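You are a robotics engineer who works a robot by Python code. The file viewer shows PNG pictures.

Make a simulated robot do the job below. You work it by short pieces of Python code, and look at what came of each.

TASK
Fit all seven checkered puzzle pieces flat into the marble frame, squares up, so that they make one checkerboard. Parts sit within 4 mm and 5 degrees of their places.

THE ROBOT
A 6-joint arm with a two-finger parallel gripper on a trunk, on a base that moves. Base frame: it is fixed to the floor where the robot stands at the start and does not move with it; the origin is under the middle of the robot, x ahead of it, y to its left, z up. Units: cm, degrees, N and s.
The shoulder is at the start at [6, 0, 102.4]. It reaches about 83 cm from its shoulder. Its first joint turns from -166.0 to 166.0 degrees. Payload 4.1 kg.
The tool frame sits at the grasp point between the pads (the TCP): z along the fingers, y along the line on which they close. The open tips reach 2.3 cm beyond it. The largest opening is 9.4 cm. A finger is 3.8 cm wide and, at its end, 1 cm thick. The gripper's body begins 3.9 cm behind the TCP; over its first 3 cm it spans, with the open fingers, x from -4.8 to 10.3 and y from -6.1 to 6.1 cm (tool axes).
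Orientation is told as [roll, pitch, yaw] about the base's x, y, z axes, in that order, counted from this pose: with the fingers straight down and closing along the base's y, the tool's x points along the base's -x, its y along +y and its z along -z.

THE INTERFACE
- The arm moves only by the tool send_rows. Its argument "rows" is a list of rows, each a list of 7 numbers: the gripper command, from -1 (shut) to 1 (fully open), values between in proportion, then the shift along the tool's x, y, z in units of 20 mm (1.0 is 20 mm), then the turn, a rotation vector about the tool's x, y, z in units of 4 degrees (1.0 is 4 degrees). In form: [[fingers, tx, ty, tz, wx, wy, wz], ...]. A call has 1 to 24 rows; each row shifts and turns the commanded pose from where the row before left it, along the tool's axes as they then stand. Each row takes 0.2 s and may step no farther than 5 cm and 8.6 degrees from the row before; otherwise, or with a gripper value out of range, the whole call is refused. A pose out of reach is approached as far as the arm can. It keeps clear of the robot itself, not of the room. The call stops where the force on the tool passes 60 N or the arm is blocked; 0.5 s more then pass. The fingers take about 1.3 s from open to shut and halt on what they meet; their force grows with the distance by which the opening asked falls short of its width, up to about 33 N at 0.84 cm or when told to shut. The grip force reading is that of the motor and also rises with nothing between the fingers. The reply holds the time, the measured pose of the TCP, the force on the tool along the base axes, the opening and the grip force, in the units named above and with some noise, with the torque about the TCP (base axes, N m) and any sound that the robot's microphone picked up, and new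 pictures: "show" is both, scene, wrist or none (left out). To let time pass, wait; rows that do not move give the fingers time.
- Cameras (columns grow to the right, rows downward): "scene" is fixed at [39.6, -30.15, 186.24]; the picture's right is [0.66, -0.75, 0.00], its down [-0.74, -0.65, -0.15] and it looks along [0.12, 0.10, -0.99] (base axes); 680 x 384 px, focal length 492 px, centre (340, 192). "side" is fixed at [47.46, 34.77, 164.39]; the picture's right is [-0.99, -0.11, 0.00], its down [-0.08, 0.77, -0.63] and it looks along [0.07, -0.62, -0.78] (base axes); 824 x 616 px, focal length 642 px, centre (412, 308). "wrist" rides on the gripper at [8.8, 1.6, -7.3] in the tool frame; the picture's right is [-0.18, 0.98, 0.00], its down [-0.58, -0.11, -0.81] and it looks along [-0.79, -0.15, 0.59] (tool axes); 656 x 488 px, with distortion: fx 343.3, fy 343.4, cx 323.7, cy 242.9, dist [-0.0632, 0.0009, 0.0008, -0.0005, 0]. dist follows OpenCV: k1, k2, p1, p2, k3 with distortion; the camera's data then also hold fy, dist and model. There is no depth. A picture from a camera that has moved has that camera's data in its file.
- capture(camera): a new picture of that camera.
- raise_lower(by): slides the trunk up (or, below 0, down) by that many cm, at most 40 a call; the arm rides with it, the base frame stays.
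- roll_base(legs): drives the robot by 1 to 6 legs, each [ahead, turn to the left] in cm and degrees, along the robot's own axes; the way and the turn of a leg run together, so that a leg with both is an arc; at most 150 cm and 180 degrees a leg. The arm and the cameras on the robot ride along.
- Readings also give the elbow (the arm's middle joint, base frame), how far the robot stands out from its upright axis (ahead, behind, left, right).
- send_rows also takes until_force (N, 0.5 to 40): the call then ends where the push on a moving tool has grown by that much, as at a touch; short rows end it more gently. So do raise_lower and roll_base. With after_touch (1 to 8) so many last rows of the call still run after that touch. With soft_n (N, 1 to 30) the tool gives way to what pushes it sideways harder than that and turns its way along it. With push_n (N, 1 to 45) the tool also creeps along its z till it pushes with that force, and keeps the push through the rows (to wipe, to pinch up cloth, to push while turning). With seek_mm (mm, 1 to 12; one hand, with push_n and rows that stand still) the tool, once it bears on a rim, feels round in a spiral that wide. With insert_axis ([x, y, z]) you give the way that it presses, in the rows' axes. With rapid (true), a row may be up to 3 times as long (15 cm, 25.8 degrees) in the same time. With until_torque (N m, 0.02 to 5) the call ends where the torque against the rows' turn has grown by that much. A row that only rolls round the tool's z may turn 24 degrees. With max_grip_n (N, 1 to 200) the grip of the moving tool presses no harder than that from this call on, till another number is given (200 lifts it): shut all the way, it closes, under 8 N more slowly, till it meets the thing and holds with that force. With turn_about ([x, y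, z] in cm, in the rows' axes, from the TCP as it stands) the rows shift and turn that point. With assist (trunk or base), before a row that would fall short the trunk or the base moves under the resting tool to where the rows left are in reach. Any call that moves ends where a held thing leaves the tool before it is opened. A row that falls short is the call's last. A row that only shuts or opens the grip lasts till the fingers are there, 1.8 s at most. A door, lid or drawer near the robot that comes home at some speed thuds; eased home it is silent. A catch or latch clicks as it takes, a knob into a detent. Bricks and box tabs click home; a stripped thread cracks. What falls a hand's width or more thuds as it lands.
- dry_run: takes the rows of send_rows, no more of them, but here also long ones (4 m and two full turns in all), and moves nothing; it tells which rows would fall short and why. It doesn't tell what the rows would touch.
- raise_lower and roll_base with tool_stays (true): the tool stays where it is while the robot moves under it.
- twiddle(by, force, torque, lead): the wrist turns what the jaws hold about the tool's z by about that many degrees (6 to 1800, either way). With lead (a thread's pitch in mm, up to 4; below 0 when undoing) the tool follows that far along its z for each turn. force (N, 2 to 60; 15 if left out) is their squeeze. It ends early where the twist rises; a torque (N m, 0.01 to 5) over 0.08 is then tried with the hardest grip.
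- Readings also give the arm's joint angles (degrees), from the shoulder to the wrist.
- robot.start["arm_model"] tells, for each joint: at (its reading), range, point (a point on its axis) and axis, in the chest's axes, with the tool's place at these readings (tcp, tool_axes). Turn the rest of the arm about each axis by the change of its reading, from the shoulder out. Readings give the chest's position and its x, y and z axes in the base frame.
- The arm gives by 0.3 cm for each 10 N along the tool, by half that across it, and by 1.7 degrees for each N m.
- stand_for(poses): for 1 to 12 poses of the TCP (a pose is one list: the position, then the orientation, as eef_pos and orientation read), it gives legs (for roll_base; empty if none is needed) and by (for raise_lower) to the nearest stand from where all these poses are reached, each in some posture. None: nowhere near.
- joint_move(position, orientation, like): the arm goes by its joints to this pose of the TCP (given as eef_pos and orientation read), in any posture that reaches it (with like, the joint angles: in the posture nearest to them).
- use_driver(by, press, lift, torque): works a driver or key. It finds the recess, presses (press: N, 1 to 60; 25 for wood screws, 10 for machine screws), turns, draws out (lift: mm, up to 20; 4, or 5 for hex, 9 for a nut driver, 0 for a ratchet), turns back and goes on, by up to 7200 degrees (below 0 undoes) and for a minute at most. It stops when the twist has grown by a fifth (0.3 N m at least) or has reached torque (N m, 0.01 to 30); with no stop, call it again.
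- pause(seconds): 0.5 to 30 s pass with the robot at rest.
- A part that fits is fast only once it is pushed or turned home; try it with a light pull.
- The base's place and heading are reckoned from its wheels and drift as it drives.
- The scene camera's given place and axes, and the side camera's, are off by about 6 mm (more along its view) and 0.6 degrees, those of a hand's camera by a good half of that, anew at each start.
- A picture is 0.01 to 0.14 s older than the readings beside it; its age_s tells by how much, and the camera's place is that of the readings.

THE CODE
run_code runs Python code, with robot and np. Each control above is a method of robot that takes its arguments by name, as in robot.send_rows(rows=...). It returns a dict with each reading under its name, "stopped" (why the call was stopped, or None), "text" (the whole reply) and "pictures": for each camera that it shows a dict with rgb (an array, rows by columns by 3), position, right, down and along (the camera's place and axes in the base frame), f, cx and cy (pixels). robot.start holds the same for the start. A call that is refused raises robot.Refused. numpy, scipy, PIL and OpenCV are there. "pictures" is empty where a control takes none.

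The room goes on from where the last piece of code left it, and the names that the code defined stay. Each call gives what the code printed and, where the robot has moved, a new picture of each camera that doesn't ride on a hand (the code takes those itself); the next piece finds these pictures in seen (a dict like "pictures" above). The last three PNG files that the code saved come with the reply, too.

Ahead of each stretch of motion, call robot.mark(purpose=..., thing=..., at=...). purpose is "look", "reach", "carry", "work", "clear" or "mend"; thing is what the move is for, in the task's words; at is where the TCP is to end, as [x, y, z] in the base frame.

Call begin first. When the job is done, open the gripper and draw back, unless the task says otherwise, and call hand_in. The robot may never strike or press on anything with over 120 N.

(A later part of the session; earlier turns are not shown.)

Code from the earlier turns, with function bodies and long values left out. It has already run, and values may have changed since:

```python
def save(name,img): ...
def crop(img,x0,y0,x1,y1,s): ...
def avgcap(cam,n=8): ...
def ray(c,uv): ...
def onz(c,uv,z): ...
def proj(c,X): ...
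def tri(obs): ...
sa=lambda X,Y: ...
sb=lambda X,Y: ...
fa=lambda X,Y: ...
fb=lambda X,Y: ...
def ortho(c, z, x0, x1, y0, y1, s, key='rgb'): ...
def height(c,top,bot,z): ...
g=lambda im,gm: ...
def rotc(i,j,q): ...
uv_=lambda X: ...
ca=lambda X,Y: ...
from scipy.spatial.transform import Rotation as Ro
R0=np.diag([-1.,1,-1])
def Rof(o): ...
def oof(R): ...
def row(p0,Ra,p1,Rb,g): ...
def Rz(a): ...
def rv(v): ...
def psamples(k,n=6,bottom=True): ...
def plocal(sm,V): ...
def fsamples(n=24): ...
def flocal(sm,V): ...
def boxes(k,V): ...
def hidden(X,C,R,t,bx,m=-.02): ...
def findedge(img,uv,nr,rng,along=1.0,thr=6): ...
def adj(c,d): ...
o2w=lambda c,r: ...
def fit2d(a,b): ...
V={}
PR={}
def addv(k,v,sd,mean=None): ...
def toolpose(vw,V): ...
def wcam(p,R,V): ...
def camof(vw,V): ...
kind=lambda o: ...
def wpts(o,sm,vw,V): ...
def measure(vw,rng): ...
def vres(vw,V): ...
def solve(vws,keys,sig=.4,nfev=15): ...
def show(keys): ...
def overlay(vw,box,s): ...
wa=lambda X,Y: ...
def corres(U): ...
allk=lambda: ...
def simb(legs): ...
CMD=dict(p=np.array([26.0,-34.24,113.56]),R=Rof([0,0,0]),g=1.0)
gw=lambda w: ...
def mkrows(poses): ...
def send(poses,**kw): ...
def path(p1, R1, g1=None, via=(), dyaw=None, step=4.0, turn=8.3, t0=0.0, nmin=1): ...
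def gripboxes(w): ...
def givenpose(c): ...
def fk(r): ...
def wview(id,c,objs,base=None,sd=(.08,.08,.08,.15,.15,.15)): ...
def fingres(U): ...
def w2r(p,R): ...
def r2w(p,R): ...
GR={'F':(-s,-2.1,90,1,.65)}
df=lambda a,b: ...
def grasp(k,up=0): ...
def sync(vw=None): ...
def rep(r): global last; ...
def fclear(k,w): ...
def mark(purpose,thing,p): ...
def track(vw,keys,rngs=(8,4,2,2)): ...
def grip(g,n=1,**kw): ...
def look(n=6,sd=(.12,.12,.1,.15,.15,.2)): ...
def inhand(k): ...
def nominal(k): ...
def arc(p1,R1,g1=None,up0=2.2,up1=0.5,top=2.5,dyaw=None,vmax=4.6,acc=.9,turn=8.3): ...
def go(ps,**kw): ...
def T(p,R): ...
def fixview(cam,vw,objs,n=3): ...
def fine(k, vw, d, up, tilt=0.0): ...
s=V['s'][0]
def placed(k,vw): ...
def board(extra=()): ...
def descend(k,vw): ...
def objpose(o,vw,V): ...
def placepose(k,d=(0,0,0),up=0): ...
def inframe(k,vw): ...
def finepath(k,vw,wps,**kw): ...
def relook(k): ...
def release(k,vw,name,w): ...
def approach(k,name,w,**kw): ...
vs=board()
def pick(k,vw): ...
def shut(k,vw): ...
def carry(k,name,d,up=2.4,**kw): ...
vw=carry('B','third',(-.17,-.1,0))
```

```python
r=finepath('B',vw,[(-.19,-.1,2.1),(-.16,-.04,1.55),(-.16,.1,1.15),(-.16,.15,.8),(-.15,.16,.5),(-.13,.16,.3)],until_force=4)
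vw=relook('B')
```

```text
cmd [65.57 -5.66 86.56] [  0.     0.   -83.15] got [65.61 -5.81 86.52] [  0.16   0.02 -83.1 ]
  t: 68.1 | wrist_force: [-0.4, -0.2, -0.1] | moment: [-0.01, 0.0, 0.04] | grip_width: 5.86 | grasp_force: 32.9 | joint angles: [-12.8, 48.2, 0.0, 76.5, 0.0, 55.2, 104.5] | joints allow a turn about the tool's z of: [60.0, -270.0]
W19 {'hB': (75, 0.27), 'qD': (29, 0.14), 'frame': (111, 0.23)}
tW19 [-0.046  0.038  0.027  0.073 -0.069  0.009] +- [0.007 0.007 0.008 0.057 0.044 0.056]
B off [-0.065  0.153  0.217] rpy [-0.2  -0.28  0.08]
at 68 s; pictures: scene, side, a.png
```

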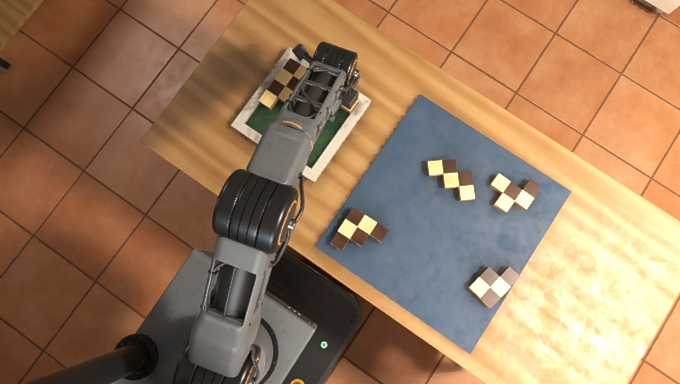

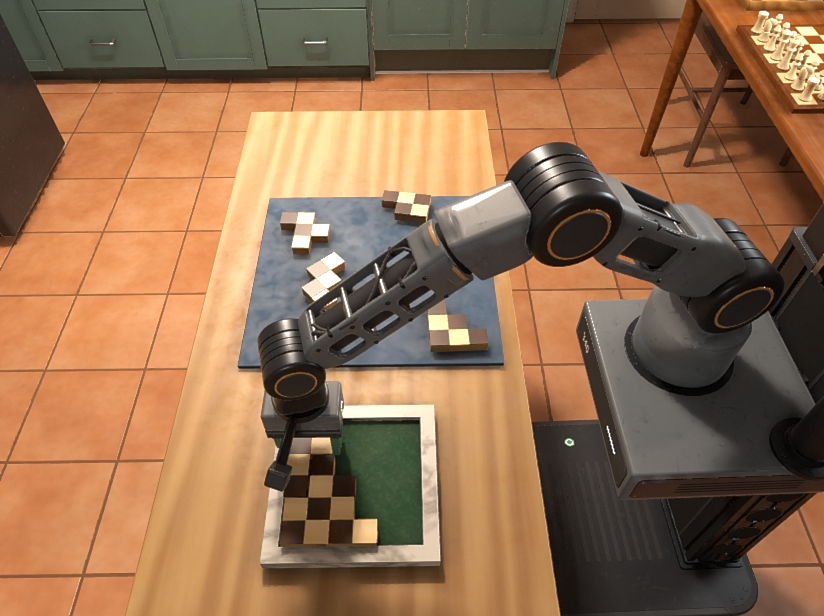

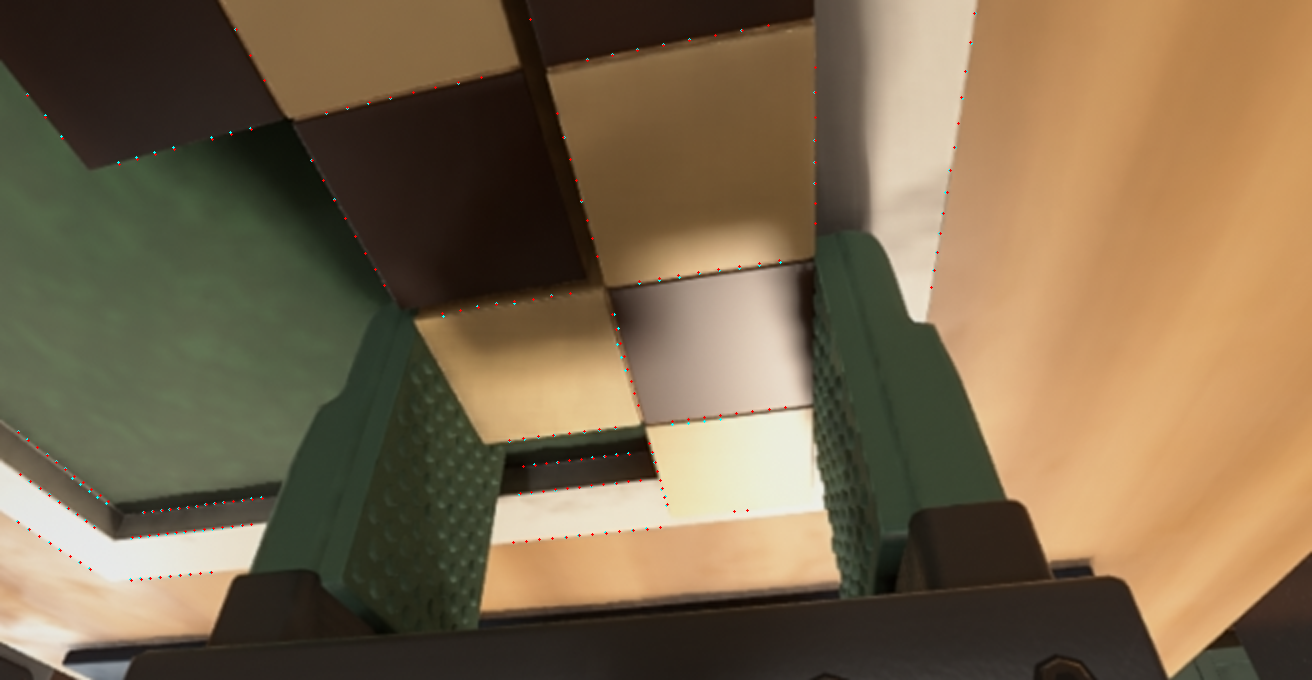

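```python
r=finepath('B',vw,[(.02,.2,.14),(.06,.22,.02)],until_force=5)
vw=relook('B');off,e=inframe('B',vw)
assert abs(off[2])<.15 and np.linalg.norm(last['wrist_force'])<6
GR['E']=(-6.75,-s,0,1,1.1);print(fclear('E',4.6))
release('B',vw,'third',6.9)
vw=approach('E','fourth',4.6)
vs=board();save('b.png',overlay(vs[1],(255,395,450,580),6))
```

```text
cmd [65.68 -5.58 86.37] [  0.     0.   -83.23] got [65.68 -5.71 86.46] [  0.19  -0.03 -83.15]
  t: 68.8 | wrist_force: [1.7, -2.7, -0.2] | moment: [-0.02, 0.04, 0.03] | grip_width: 5.86 | grasp_force: 32.6 | joint angles: [-12.9, 48.6, 0.0, 76.1, -0.1, 55.2, 104.5] | joints allow a turn about the tool's z of: [60.0, -270.0]
W20 {'hB': (75, 0.31), 'qD': (37, 0.17), 'frame': (120, 0.17)}
tW20 [-0.036  0.041 -0.075  0.082 -0.052  0.047] +- [0.006 0.007 0.007 0.05  0.036 0.053]
B off [0.034 0.239 0.05 ] rpy [-0.24 -0.3   0.07]
B off [0.034 0.239 0.05 ] rpy [-0.24 -0.3   0.07]
{'C': 2.11, 'E': 0.35}
cmd [65.68 -5.58 86.37] [  0.     0.   -83.23] got [65.72 -5.48 86.31] [  0.13  -0.06 -83.24]
  t: 69.7 | wrist_force: [-0.6, -0.9, -0.4] | mean force: [0.13, -0.66, -0.19] | moment: [-0.02, -0.01, -0.01] | grip_width: 6.86 | grasp_force: 0.2 | joint angles: [-13.0, 48.7, 0.0, 76.0, -0.1, 55.2, 104.8] | joints allow a turn about the tool's z of: [60.0, -270.0]
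cmd [ 71.92 -47.16  88.43] [0.   0.   4.52] got [ 71.87 -47.19  88.57] [ 0.11 -0.16  4.07]
  t: 73.3 | wrist_force: [0.5, 1.0, -0.1] | moment: [-0.01, 0.0, -0.03] | grip_width: 4.77 | grasp_force: 0.1 | joint angles: [28.7, 60.5, 0.0, 49.9, 0.2, 69.5, -24.4] | joints allow a turn about the tool's z of: [190.0, -140.0]
W21 {'pC': (67, 0.32), 'pE': (99, 0.18)}
tW21 [-0.124 -0.122 -0.089 -0.047  0.082  0.001] +- [0.011 0.01  0.011 0.079 0.098 0.058]
frame moved [ 0.     0.001 -0.008]
B off [0.02  0.162 0.   ] rpy [ 0.    0.   -0.25]
D off [-0.314  0.13   0.   ] rpy [0.   0.   0.07]
F off [-0.247  0.066  0.   ] rpy [ 0.    0.   -0.03]
at 73 s; pictures: scene, side, a.png, b.png
```

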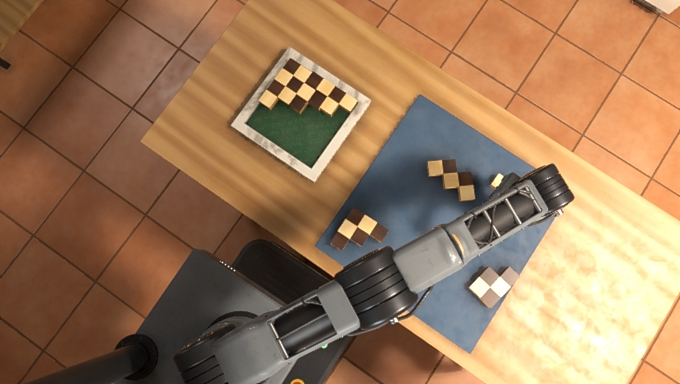

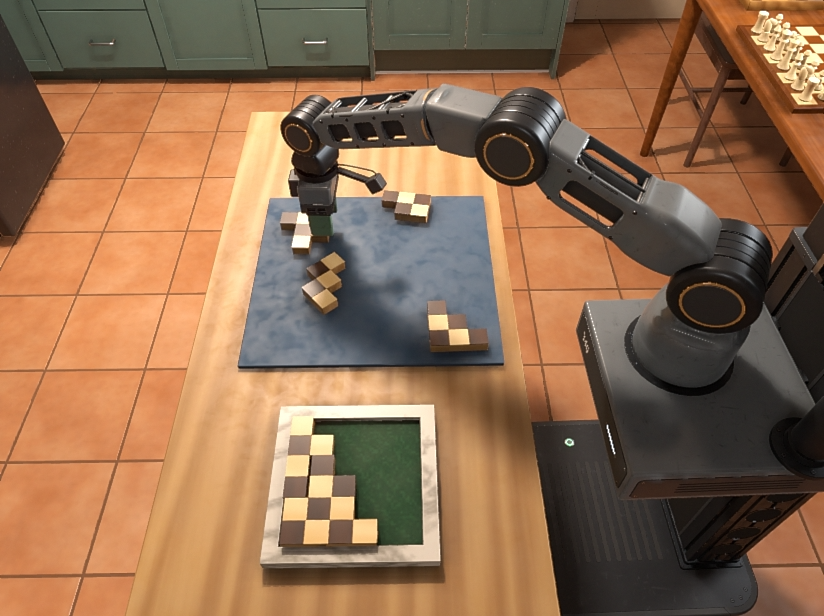

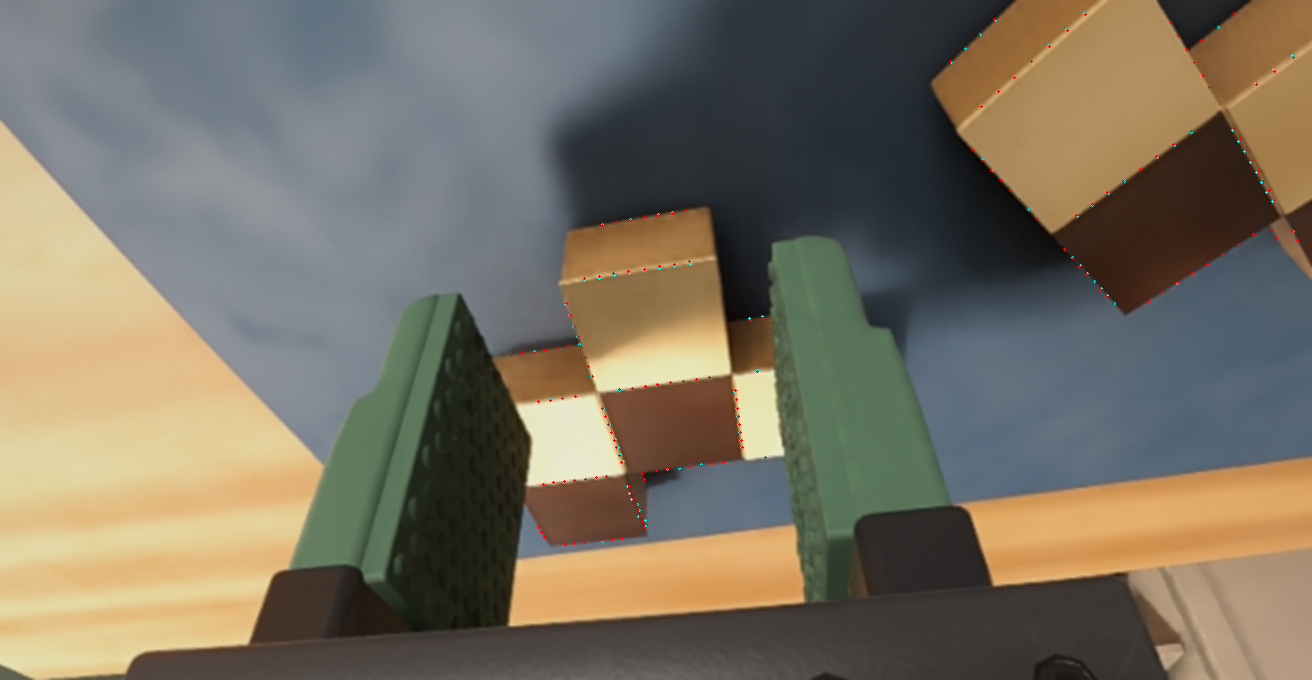

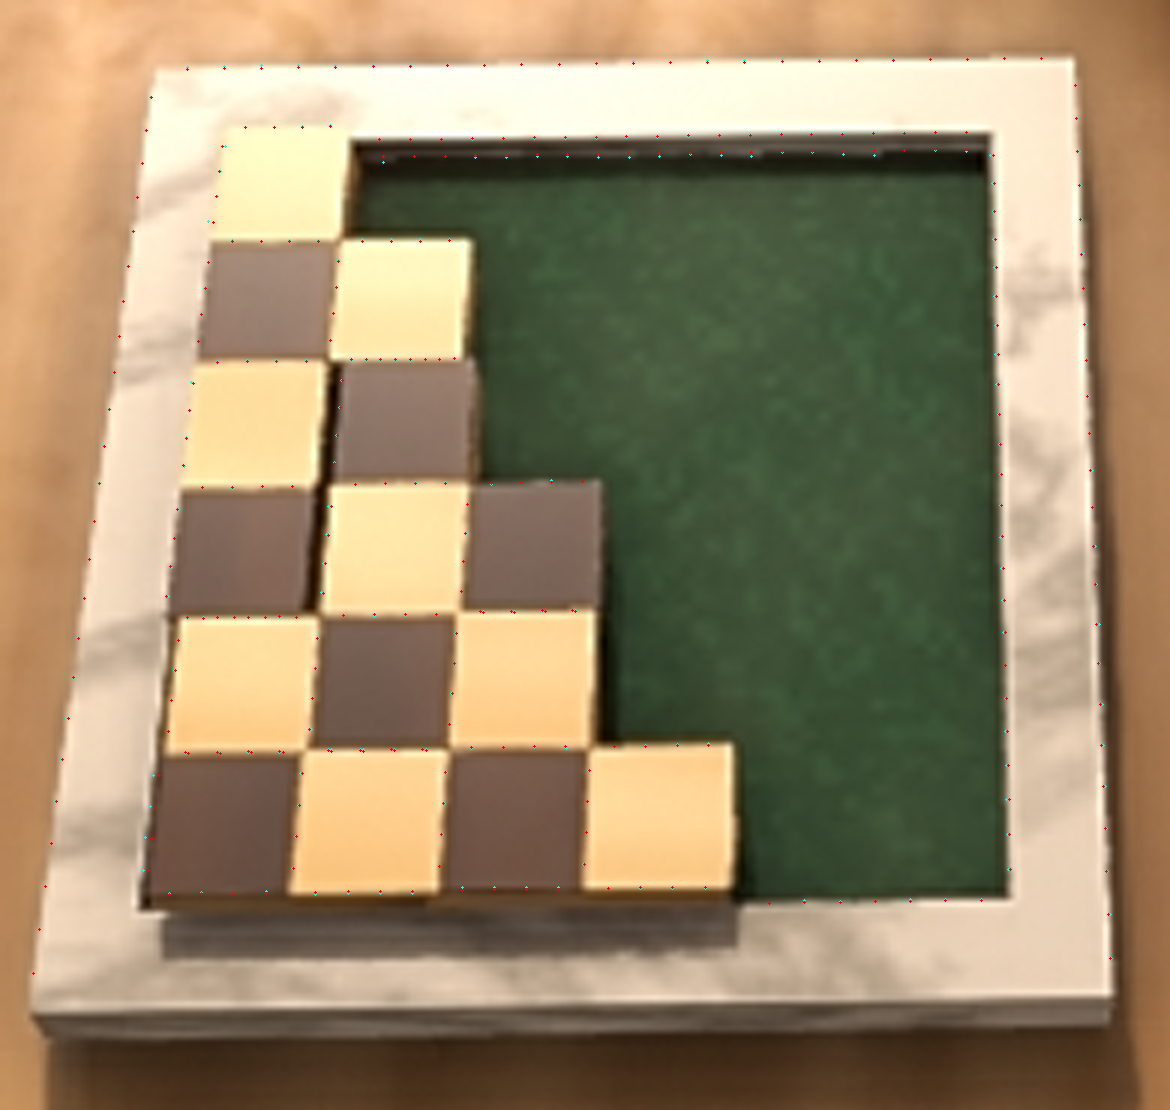

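```python
vw=pick('E',vw)
vw=carry('E','fourth',(-.55,0.,0))
```

```text
correction [ 0.17  0.15 -2.85] [-0.07  0.07  0.45]
cmd [ 72.08 -47.02  85.58] [0.   0.   4.97] got [ 72.13 -46.98  85.61] [ 0.06 -0.09  4.64]
  t: 74.3 | wrist_force: [-0.5, 0.4, -0.3] | moment: [-0.02, 0.02, 0.0] | grip_width: 4.77 | grasp_force: 0.2 | joint angles: [28.4, 63.2, 0.0, 49.8, 0.2, 67.0, -24.7] | joints allow a turn about the tool's z of: [190.0, -140.0]
W22 {'pC': (51, 0.35), 'pE': (78, 0.31)}
at grasp [ 0.07  0.08 -0.  ] [ 0.07 -0.02  0.07]
cmd [ 72.08 -47.02  85.58] [0.   0.   4.97] got [ 72.14 -47.    85.62] [ 0.04 -0.11  4.64]
  t: 75.2 | wrist_force: [0.3, 0.8, 1.0] | mean force: [0.02, 0.06, 0.28] | moment: [-0.03, -0.05, -0.03] | grip_width: 2.86 | grasp_force: 32.8 | joint angles: [28.4, 63.2, 0.0, 49.9, 0.2, 66.9, -24.7] | joints allow a turn about the tool's z of: [190.0, -140.0]
W23 {'pC': (52, 0.18), 'hE': (57, 0.28)}
hE [ 6.723  3.015  0.24  -1.251 -0.105  0.039] +- [0.028 0.014 0.263 0.021 0.142 0.138]
[ 6.75        3.00041282  0.         -1.2        -0.06935331  0.02472479]
cmd [56.85 -6.28 88.48] [0.   0.   6.55] got [56.8  -6.21 88.6 ] [-0.02  0.12  6.69]
  t: 78.6 | wrist_force: [-0.9, -0.7, -1.6] | moment: [-0.01, 0.02, 0.02] | grip_width: 2.86 | grasp_force: 33.0 | joint angles: [-16.1, 33.0, 0.0, 100.0, 0.0, 47.1, 18.0] | joints allow a turn about the tool's z of: [150.0, -190.0]
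W24 {'qB': (27, 0.39), 'pC': (21, 0.19), 'qD': (97, 0.28), 'hE': (58, 0.29), 'qF': (134, 0.22), 'frame': (92, 0.27)}
W24 {'qB': (27, 0.3), 'pC': (21, 0.22), 'qD': (96, 0.25), 'hE': (56, 0.25), 'qF': (134, 0.22), 'frame': (92, 0.19)}
hE [ 6.729  3.004 -0.131 -1.237 -0.08   0.065] +- [0.027 0.014 0.273 0.019 0.142 0.137]
tW24 [-0.049 -0.055 -0.083 -0.061  0.049 -0.2  ] +- [0.008 0.008 0.006 0.034 0.047 0.023]
E off [-0.669  0.036  2.451] rpy [-0.16  0.24 -0.43]
at 79 s; pictures: scene, side, b.png, a.png
```

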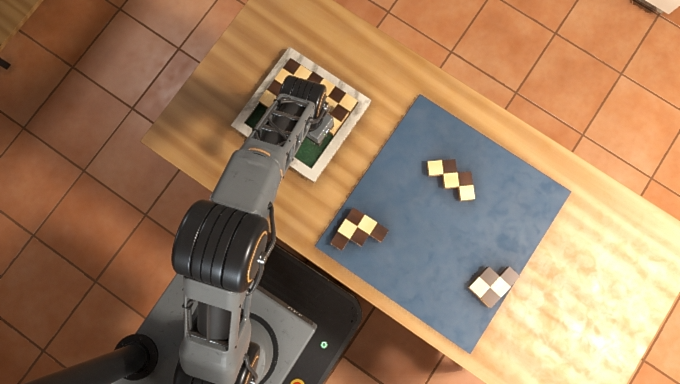

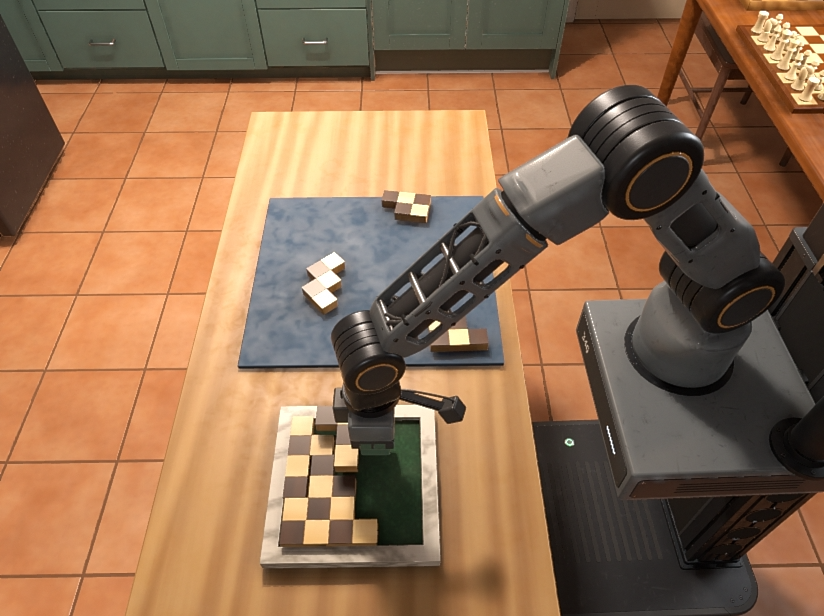

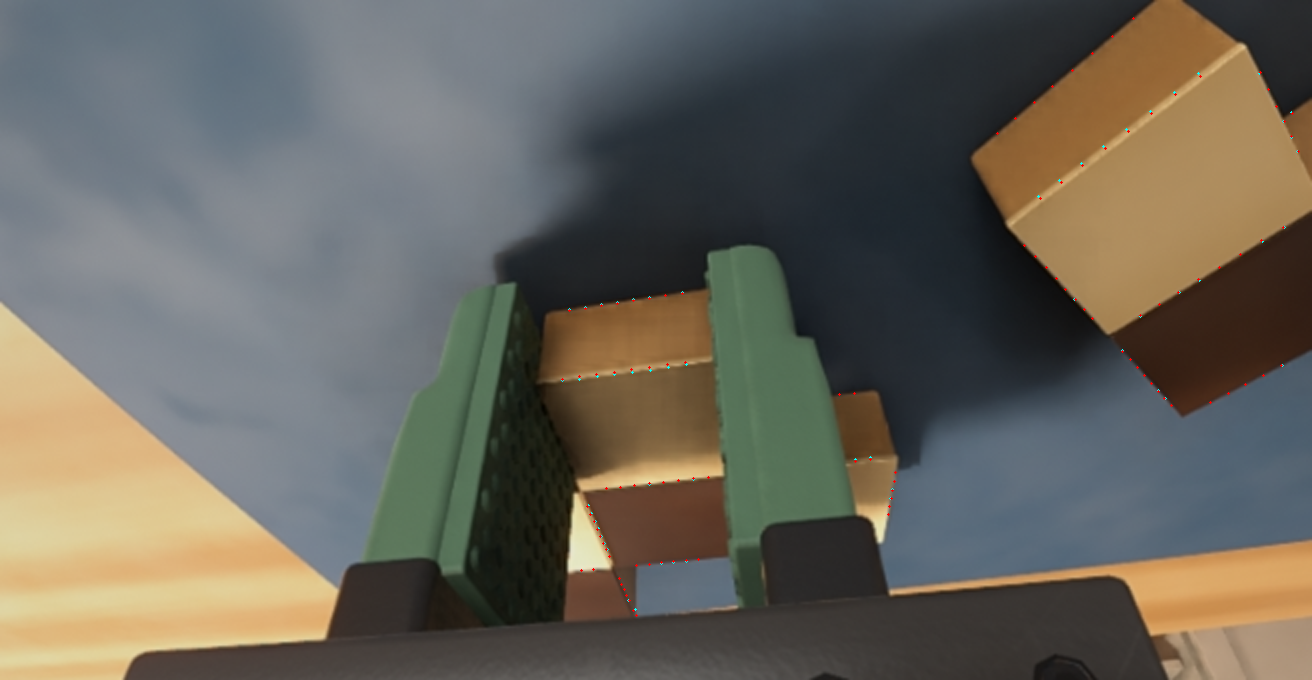

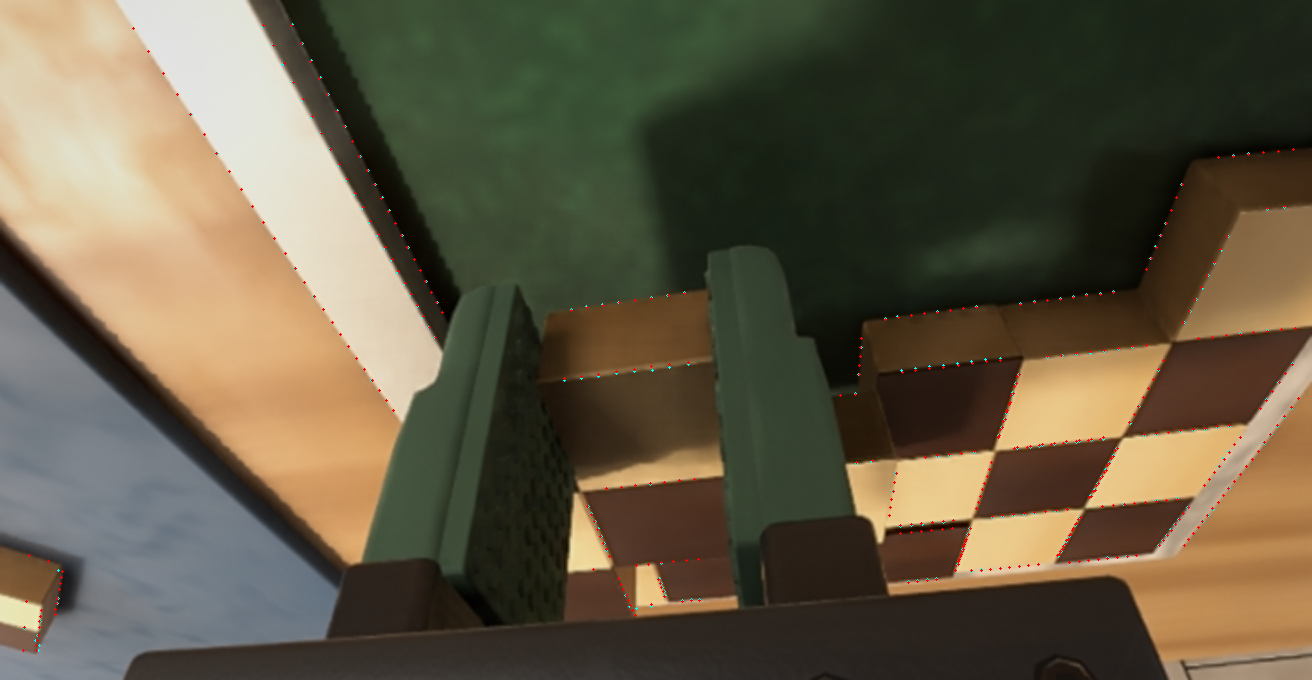

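```python
PR['hE'][1][2]=.1;track(vw,['t'+vw['id'],'hE'],(2,));inframe('E',vw)
r=finepath('E',vw,[(-.63,.02,2.1),(-.6,.01,1.55),(-.58,.1,1.15),(-.55,.14,.8),(-.5,.14,.5),(-.45,.13,.28)],until_force=4)
vw=relook('E')
```

```text
W24 {'qB': (27, 0.3), 'pC': (21, 0.23), 'qD': (96, 0.25), 'hE': (56, 0.22), 'qF': (134, 0.22), 'frame': (92, 0.19)}
E off [-0.67   0.034  2.454] rpy [-0.14  0.23 -0.32]
cmd [57.06 -6.18 86.3 ] [0.   0.   6.87] got [56.98 -6.16 86.26] [-0.05  0.08  6.55]
  t: 80.1 | wrist_force: [0.3, -0.2, -0.3] | moment: [-0.01, 0.02, -0.01] | grip_width: 2.86 | grasp_force: 33.2 | joint angles: [-16.1, 36.0, 0.0, 99.5, 0.0, 44.6, 18.0] | joints allow a turn about the tool's z of: [150.0, -190.0]
W25 {'pC': (7, 0.18), 'qD': (70, 0.32), 'hE': (56, 0.54), 'qF': (83, 0.36), 'frame': (71, 0.26)}
tW25 [ 0.085  0.003  0.008 -0.095  0.053 -0.049] +- [0.013 0.011 0.005 0.06  0.074 0.034]
E off [-0.343  0.098  0.213] rpy [-0.21  0.2  -0.31]
at 80 s; pictures: scene, side, a.png
```

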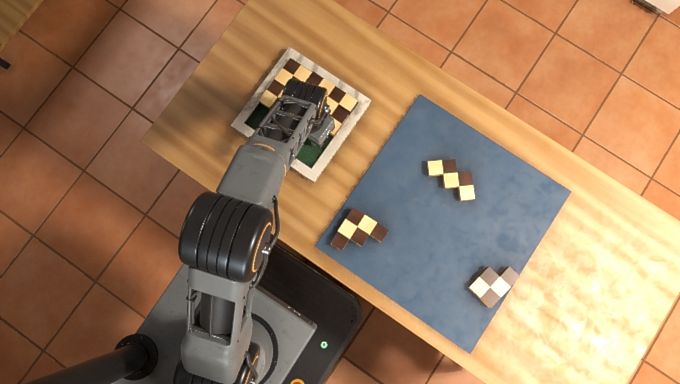

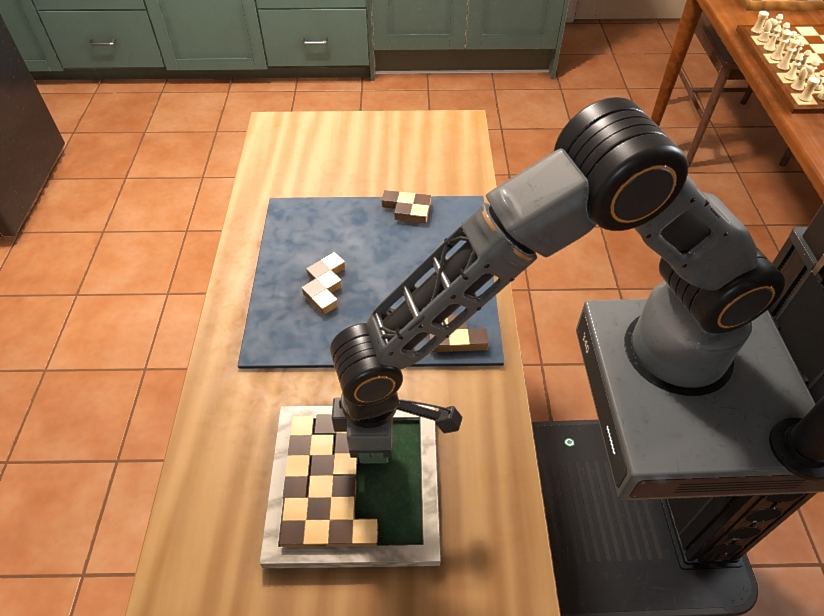

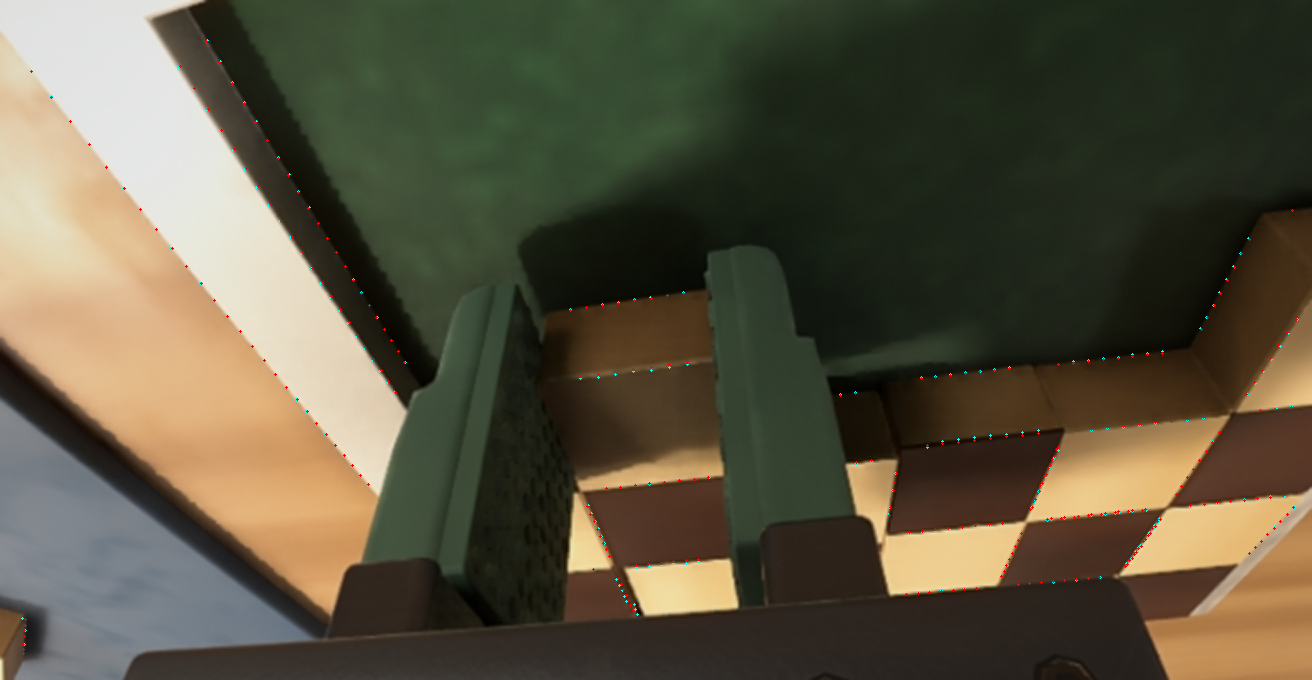

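```python
r=finepath('E',vw,[(-.2,.09,.17),(-.04,.07,.13),(.08,.03,.08),(.16,-.01,.02)],until_force=6)
V['qD'][0]+=.33
v0=vw;vw=look();V['t'+vw['id']]=V['t'+v0['id']].copy();track(vw,['t'+vw['id'],'qD','hE'],(8,4,2));show(['t'+vw['id'],'hE'])
for k in 'EDF': inframe(k,vw)
save('a.png',overlay(vw,(0,0,656,340),2));save('b.png',crop(avgcap('side',2)['rgb'],255,395,450,580,6))
```

```text
cmd [57.57 -6.25 86.11] [0.   0.   7.18] got [57.59 -6.2  86.22] [-0.11  0.08  7.06]
  t: 81.2 | wrist_force: [-0.8, 0.4, 0.9] | moment: [0.0, 0.04, 0.06] | grip_width: 2.86 | grasp_force: 33.3 | joint angles: [-15.8, 36.8, 0.0, 98.3, 0.0, 45.0, 17.1] | joints allow a turn about the tool's z of: [150.0, -190.0]
W26 {'qD': (55, 0.15), 'hE': (54, 0.31), 'qF': (84, 0.33), 'frame': (72, 0.21)}
tW26 [-0.028 -0.027 -0.075  0.021  0.106  0.04 ] +- [0.026 0.013 0.008 0.07  0.087 0.085]
hE [ 6.727  2.996 -0.021 -1.238 -0.06   0.029] +- [0.025 0.011 0.097 0.02  0.142 0.139]
E off [0.152 0.004 0.073] rpy [-0.14  0.21  0.29]
D off [0.01  0.101 0.   ] rpy [ 0.    0.   -0.46]
F off [-0.247  0.066  0.   ] rpy [ 0.    0.   -0.03]
at 81 s; pictures: scene, side, a.png, b.png
```

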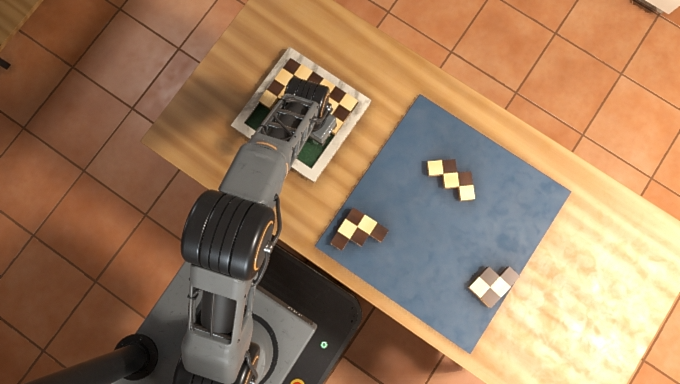

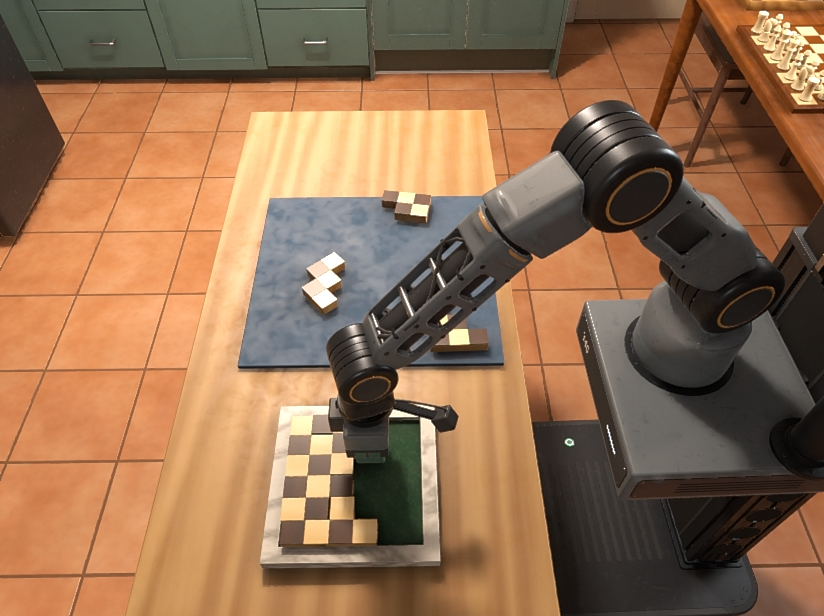

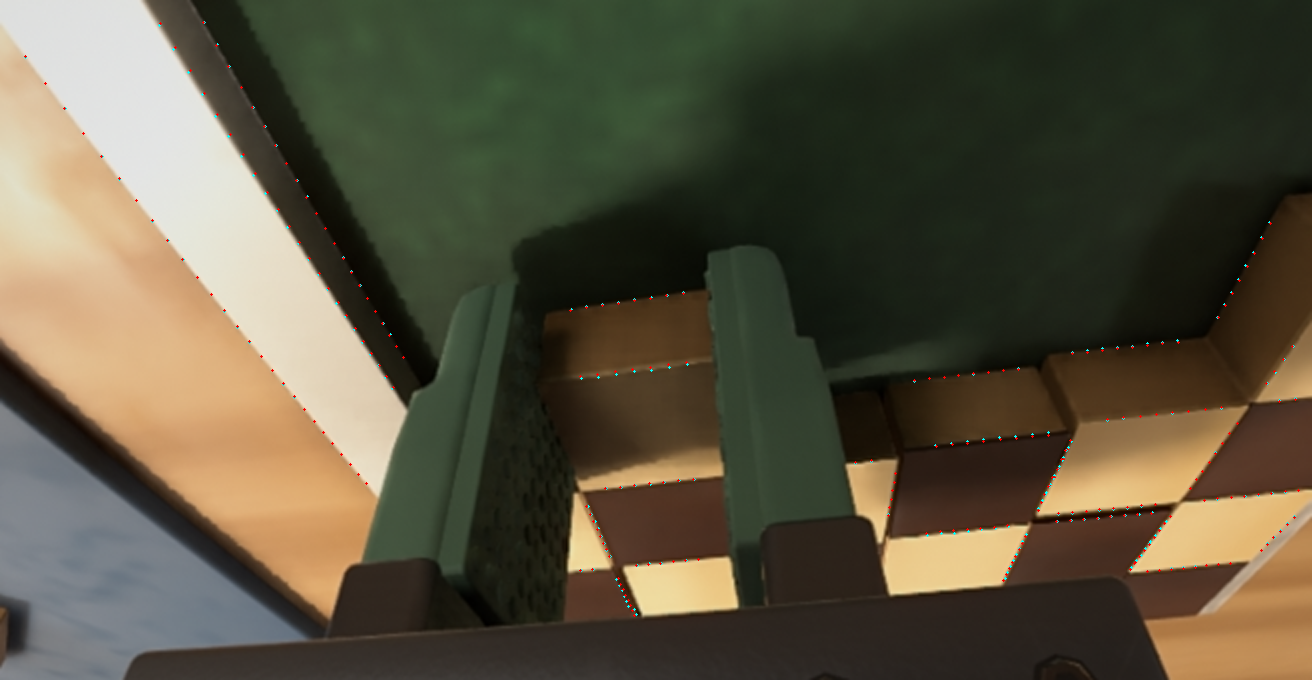

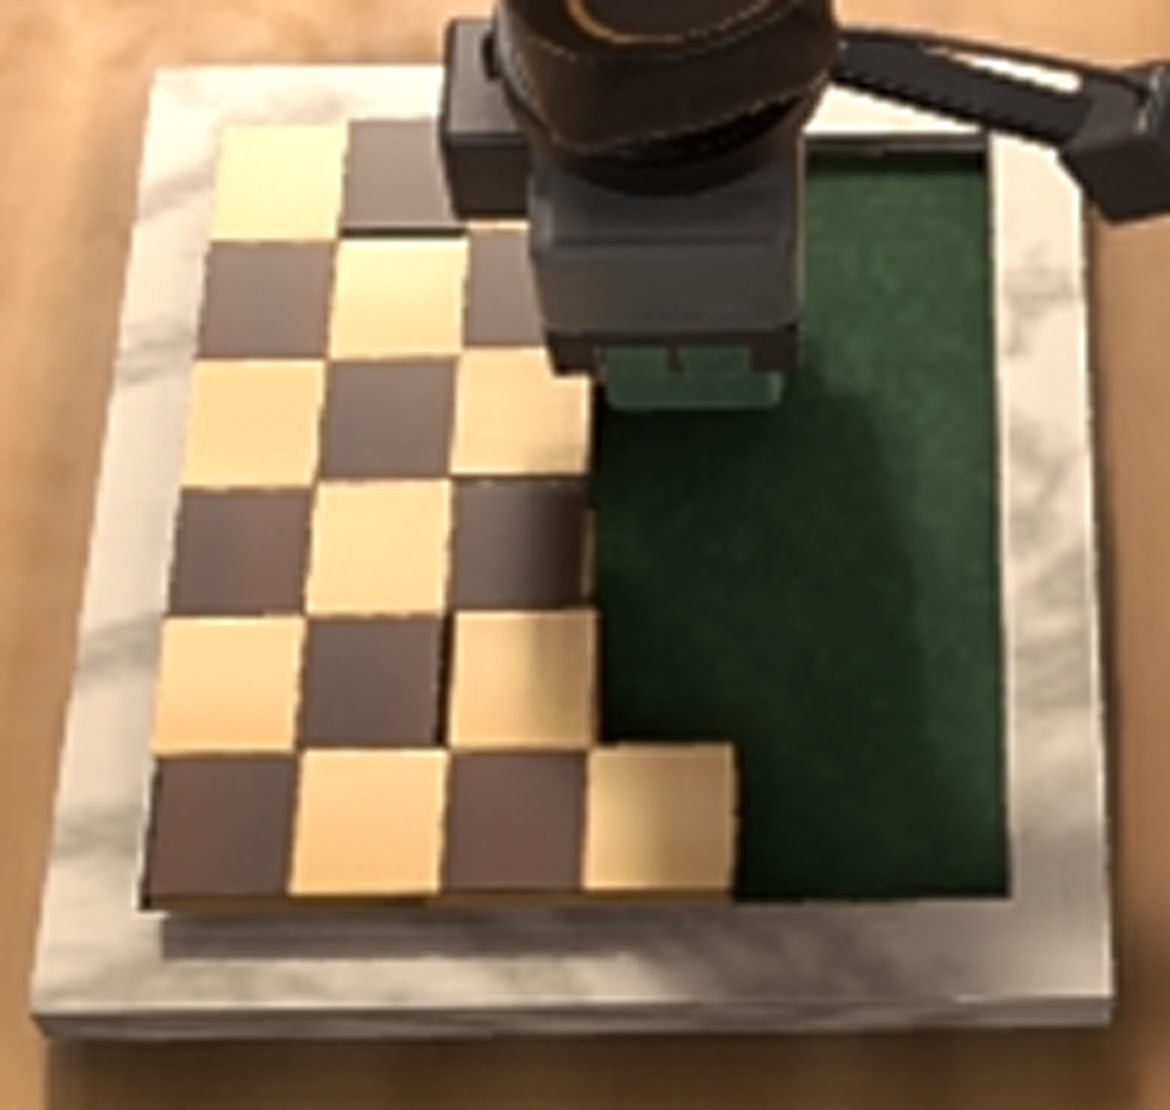

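```python
GR['C']=(-1.5,-2.25,-90,2,.7);print(fclear('C',7.6))
release('E',vw,'fourth',4.0)
vw=approach('C','fifth',7.6)
vs=board();save('b.png',overlay(vs[1],(255,395,450,580),6))
```

```text
{'C': 0.35}
cmd [57.57 -6.25 86.11] [0.   0.   7.18] got [57.6  -6.2  86.21] [-0.12  0.07  7.06]
  t: 82.0 | wrist_force: [0.1, 0.5, 0.1] | mean force: [-0.28, 0.14, -0.34] | moment: [-0.01, 0.02, 0.03] | grip_width: 4.03 | grasp_force: 0.1 | joint angles: [-15.8, 36.8, 0.0, 98.3, 0.0, 45.0, 17.1] | joints allow a turn about the tool's z of: [150.0, -190.0]
cmd [ 69.39 -34.01  88.83] [  0.     0.   -43.38] got [ 69.37 -33.92  89.07] [  0.11   0.17 -43.48]
  t: 84.9 | wrist_force: [-0.4, -0.8, 0.0] | moment: [-0.01, 0.0, 0.02] | grip_width: 7.65 | grasp_force: 0.0 | joint angles: [16.8, 47.2, 0.0, 73.7, 0.2, 59.3, 34.9] | joints allow a turn about the tool's z of: [130.0, -200.0]
W27 {'pC': (141, 0.28), 'pG': (61, 0.22)}
tW27 [-0.118 -0.166 -0.057  0.103 -0.05   0.021] +- [0.011 0.007 0.016 0.062 0.099 0.032]
frame moved [0.002 0.001 0.017]
B off [0.062 0.138 0.   ] rpy [ 0.    0.   -0.19]
D off [0.05  0.091 0.   ] rpy [0.   0.   0.63]
E off [ 0.109 -0.012  0.   ] rpy [0.   0.   0.14]
F off [-0.243  0.063  0.   ] rpy [ 0.    0.   -0.06]
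at 85 s; pictures: scene, side, a.png, b.png
```

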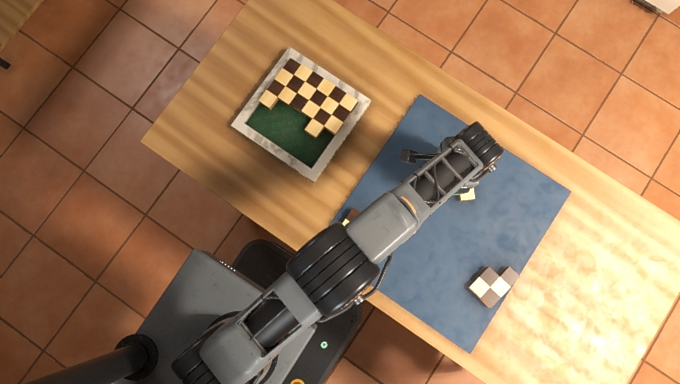

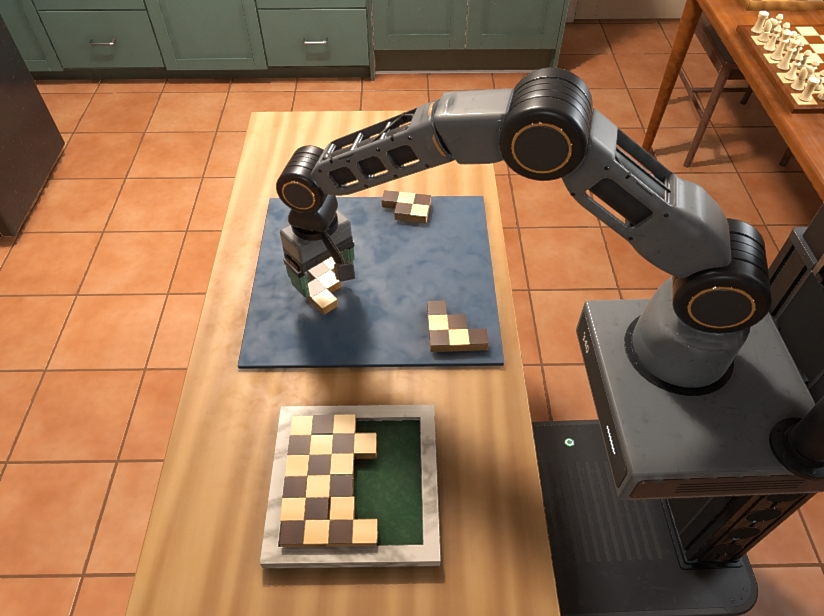

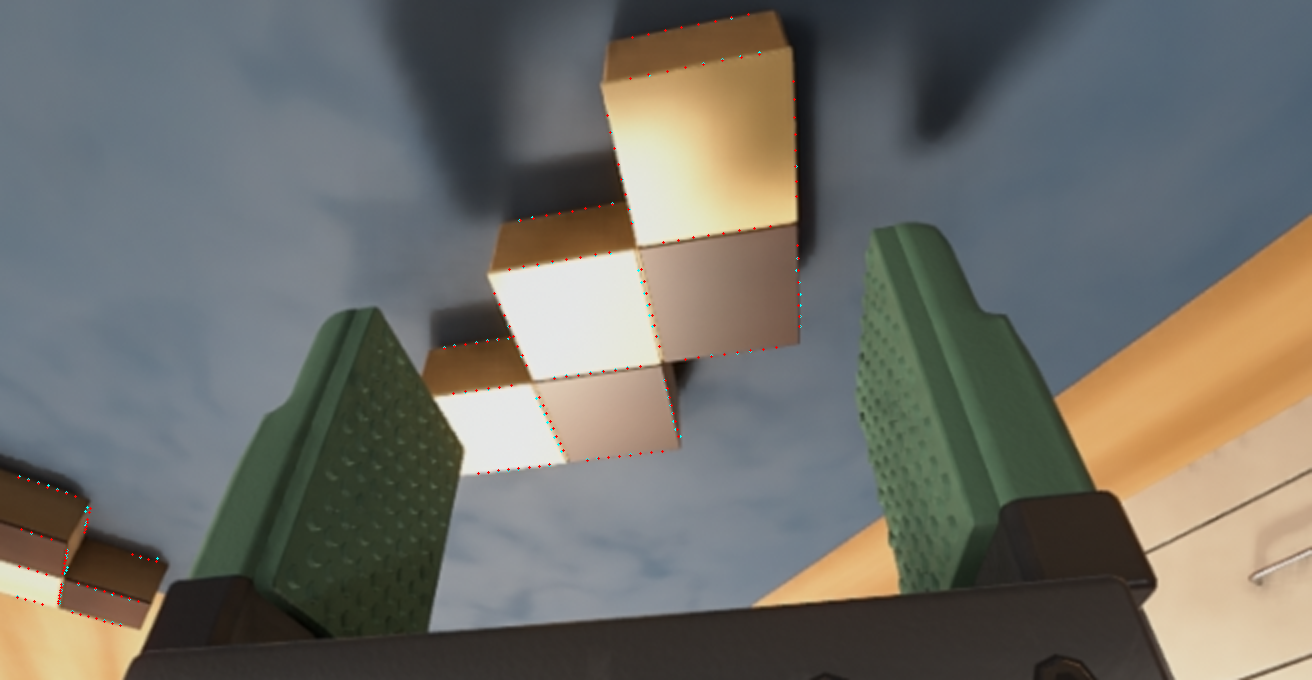

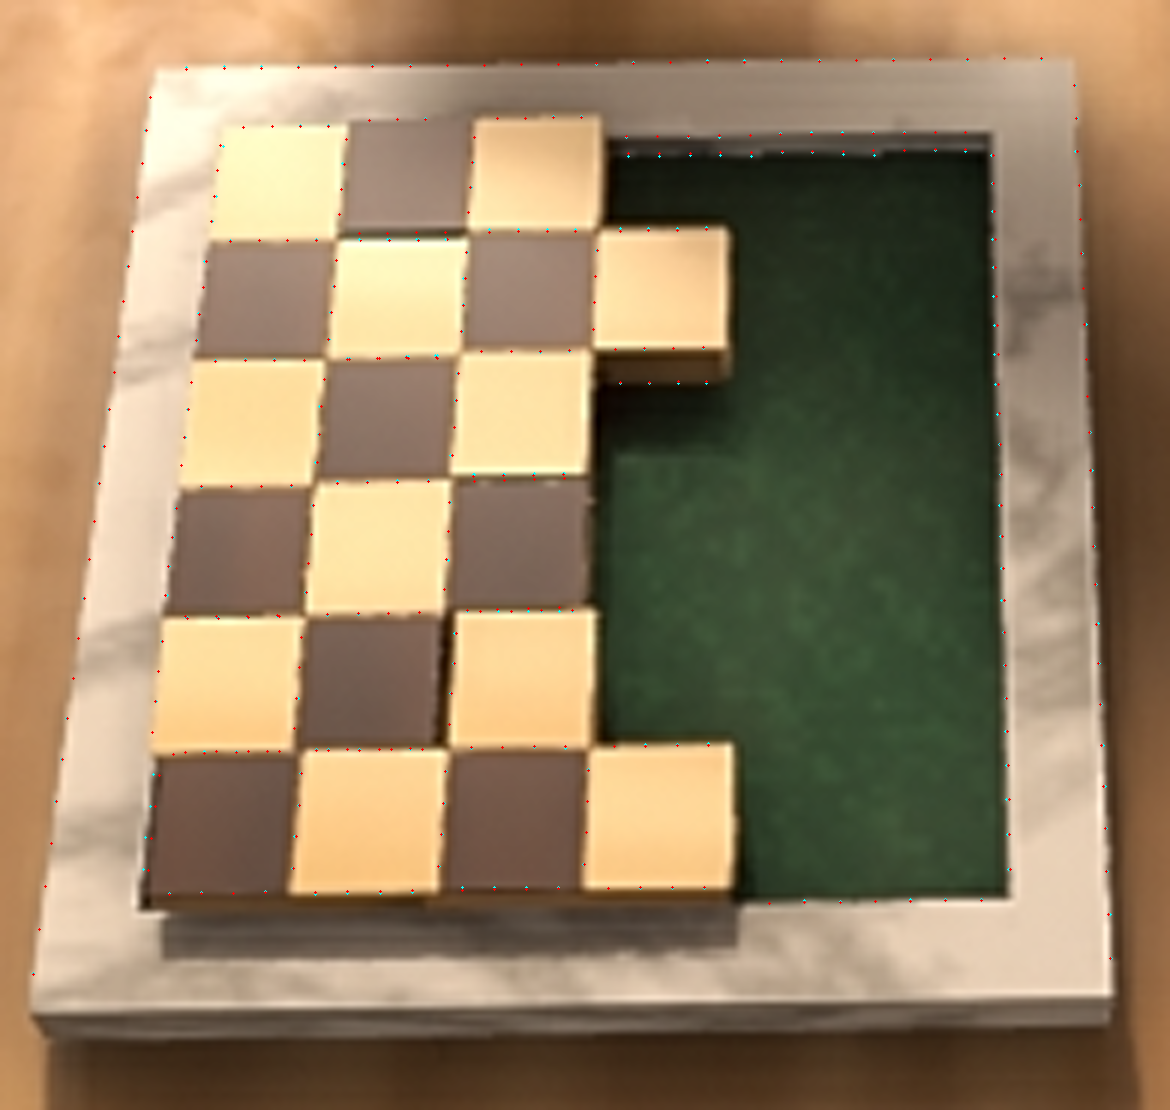

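```python
vw=pick('C',vw)
PR['hC'][1][2]=.15
vw=carry('C','fifth',(-.45,-.25,0))
```

```text
correction [ 0.14  0.08 -2.98] [-0.22 -0.2   0.08]
cmd [ 69.54 -33.92  85.85] [  0.    0.  -43.3] got [ 69.36 -33.89  85.99] [  0.11   0.3  -43.33]
  t: 86.1 | wrist_force: [0.3, 0.2, 0.7] | moment: [-0.02, 0.02, -0.01] | grip_width: 7.65 | grasp_force: 0.1 | joint angles: [16.7, 50.2, 0.0, 73.9, 0.2, 56.1, 34.9] | joints allow a turn about the tool's z of: [130.0, -200.0]
W28 {'pC': (132, 0.25), 'pG': (42, 0.3)}
at grasp [-0.02 -0.02 -0.02] [0.09 0.4  0.04]
cmd [ 69.54 -33.92  85.85] [  0.    0.  -43.3] got [ 69.46 -33.88  86.07] [  0.01  -0.09 -43.18]
  t: 87.3 | wrist_force: [0.4, -0.1, 0.9] | mean force: [0.06, 0.18, 0.2] | moment: [-0.04, 0.01, -0.02] | grip_width: 5.87 | grasp_force: 32.4 | joint angles: [16.6, 50.0, 0.0, 74.2, 0.0, 55.7, 35.1] | joints allow a turn about the tool's z of: [130.0, -200.0]
W29 {'hC': (106, 0.24), 'pG': (41, 0.35)}
hC [-2.242  1.5   89.504 -1.611 -0.109 -0.365] +- [0.011 0.006 0.088 0.017 0.123 0.108]
[-2.25        1.5        90.         -1.6        -0.09228367 -0.39556927]
cmd [52.75  3.56 88.83] [0.   0.   7.31] got [52.79  3.47 88.84] [0.03 0.09 7.13]
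  t: 90.8 | wrist_force: [0.2, 0.2, -0.2] | moment: [-0.02, 0.04, -0.02] | grip_width: 5.87 | grasp_force: 32.4 | joint angles: [-28.5, 35.1, 0.0, 95.8, 0.1, 49.2, 29.8] | joints allow a turn about the tool's z of: [140.0, -200.0]
W30 {'qB': (22, 0.15), 'hC': (101, 0.37), 'qD': (49, 0.17), 'qE': (38, 0.23), 'qF': (56, 0.12), 'frame': (147, 0.17)}
W30 {'qB': (22, 0.14), 'hC': (98, 0.32), 'qD': (49, 0.16), 'qE': (37, 0.24), 'qF': (56, 0.12), 'frame': (147, 0.11)}
hC [-2.236  1.507 90.005 -1.626 -0.042 -0.286] +- [0.011 0.006 0.083 0.018 0.126 0.121]
tW30 [ 0.036 -0.033 -0.053  0.066 -0.087 -0.062] +- [0.006 0.013 0.017 0.061 0.068 0.044]
C off [-0.358 -0.346  2.355] rpy [ 0.04 -0.29  0.26]
at 91 s; pictures: scene, side, b.png, a.png
```

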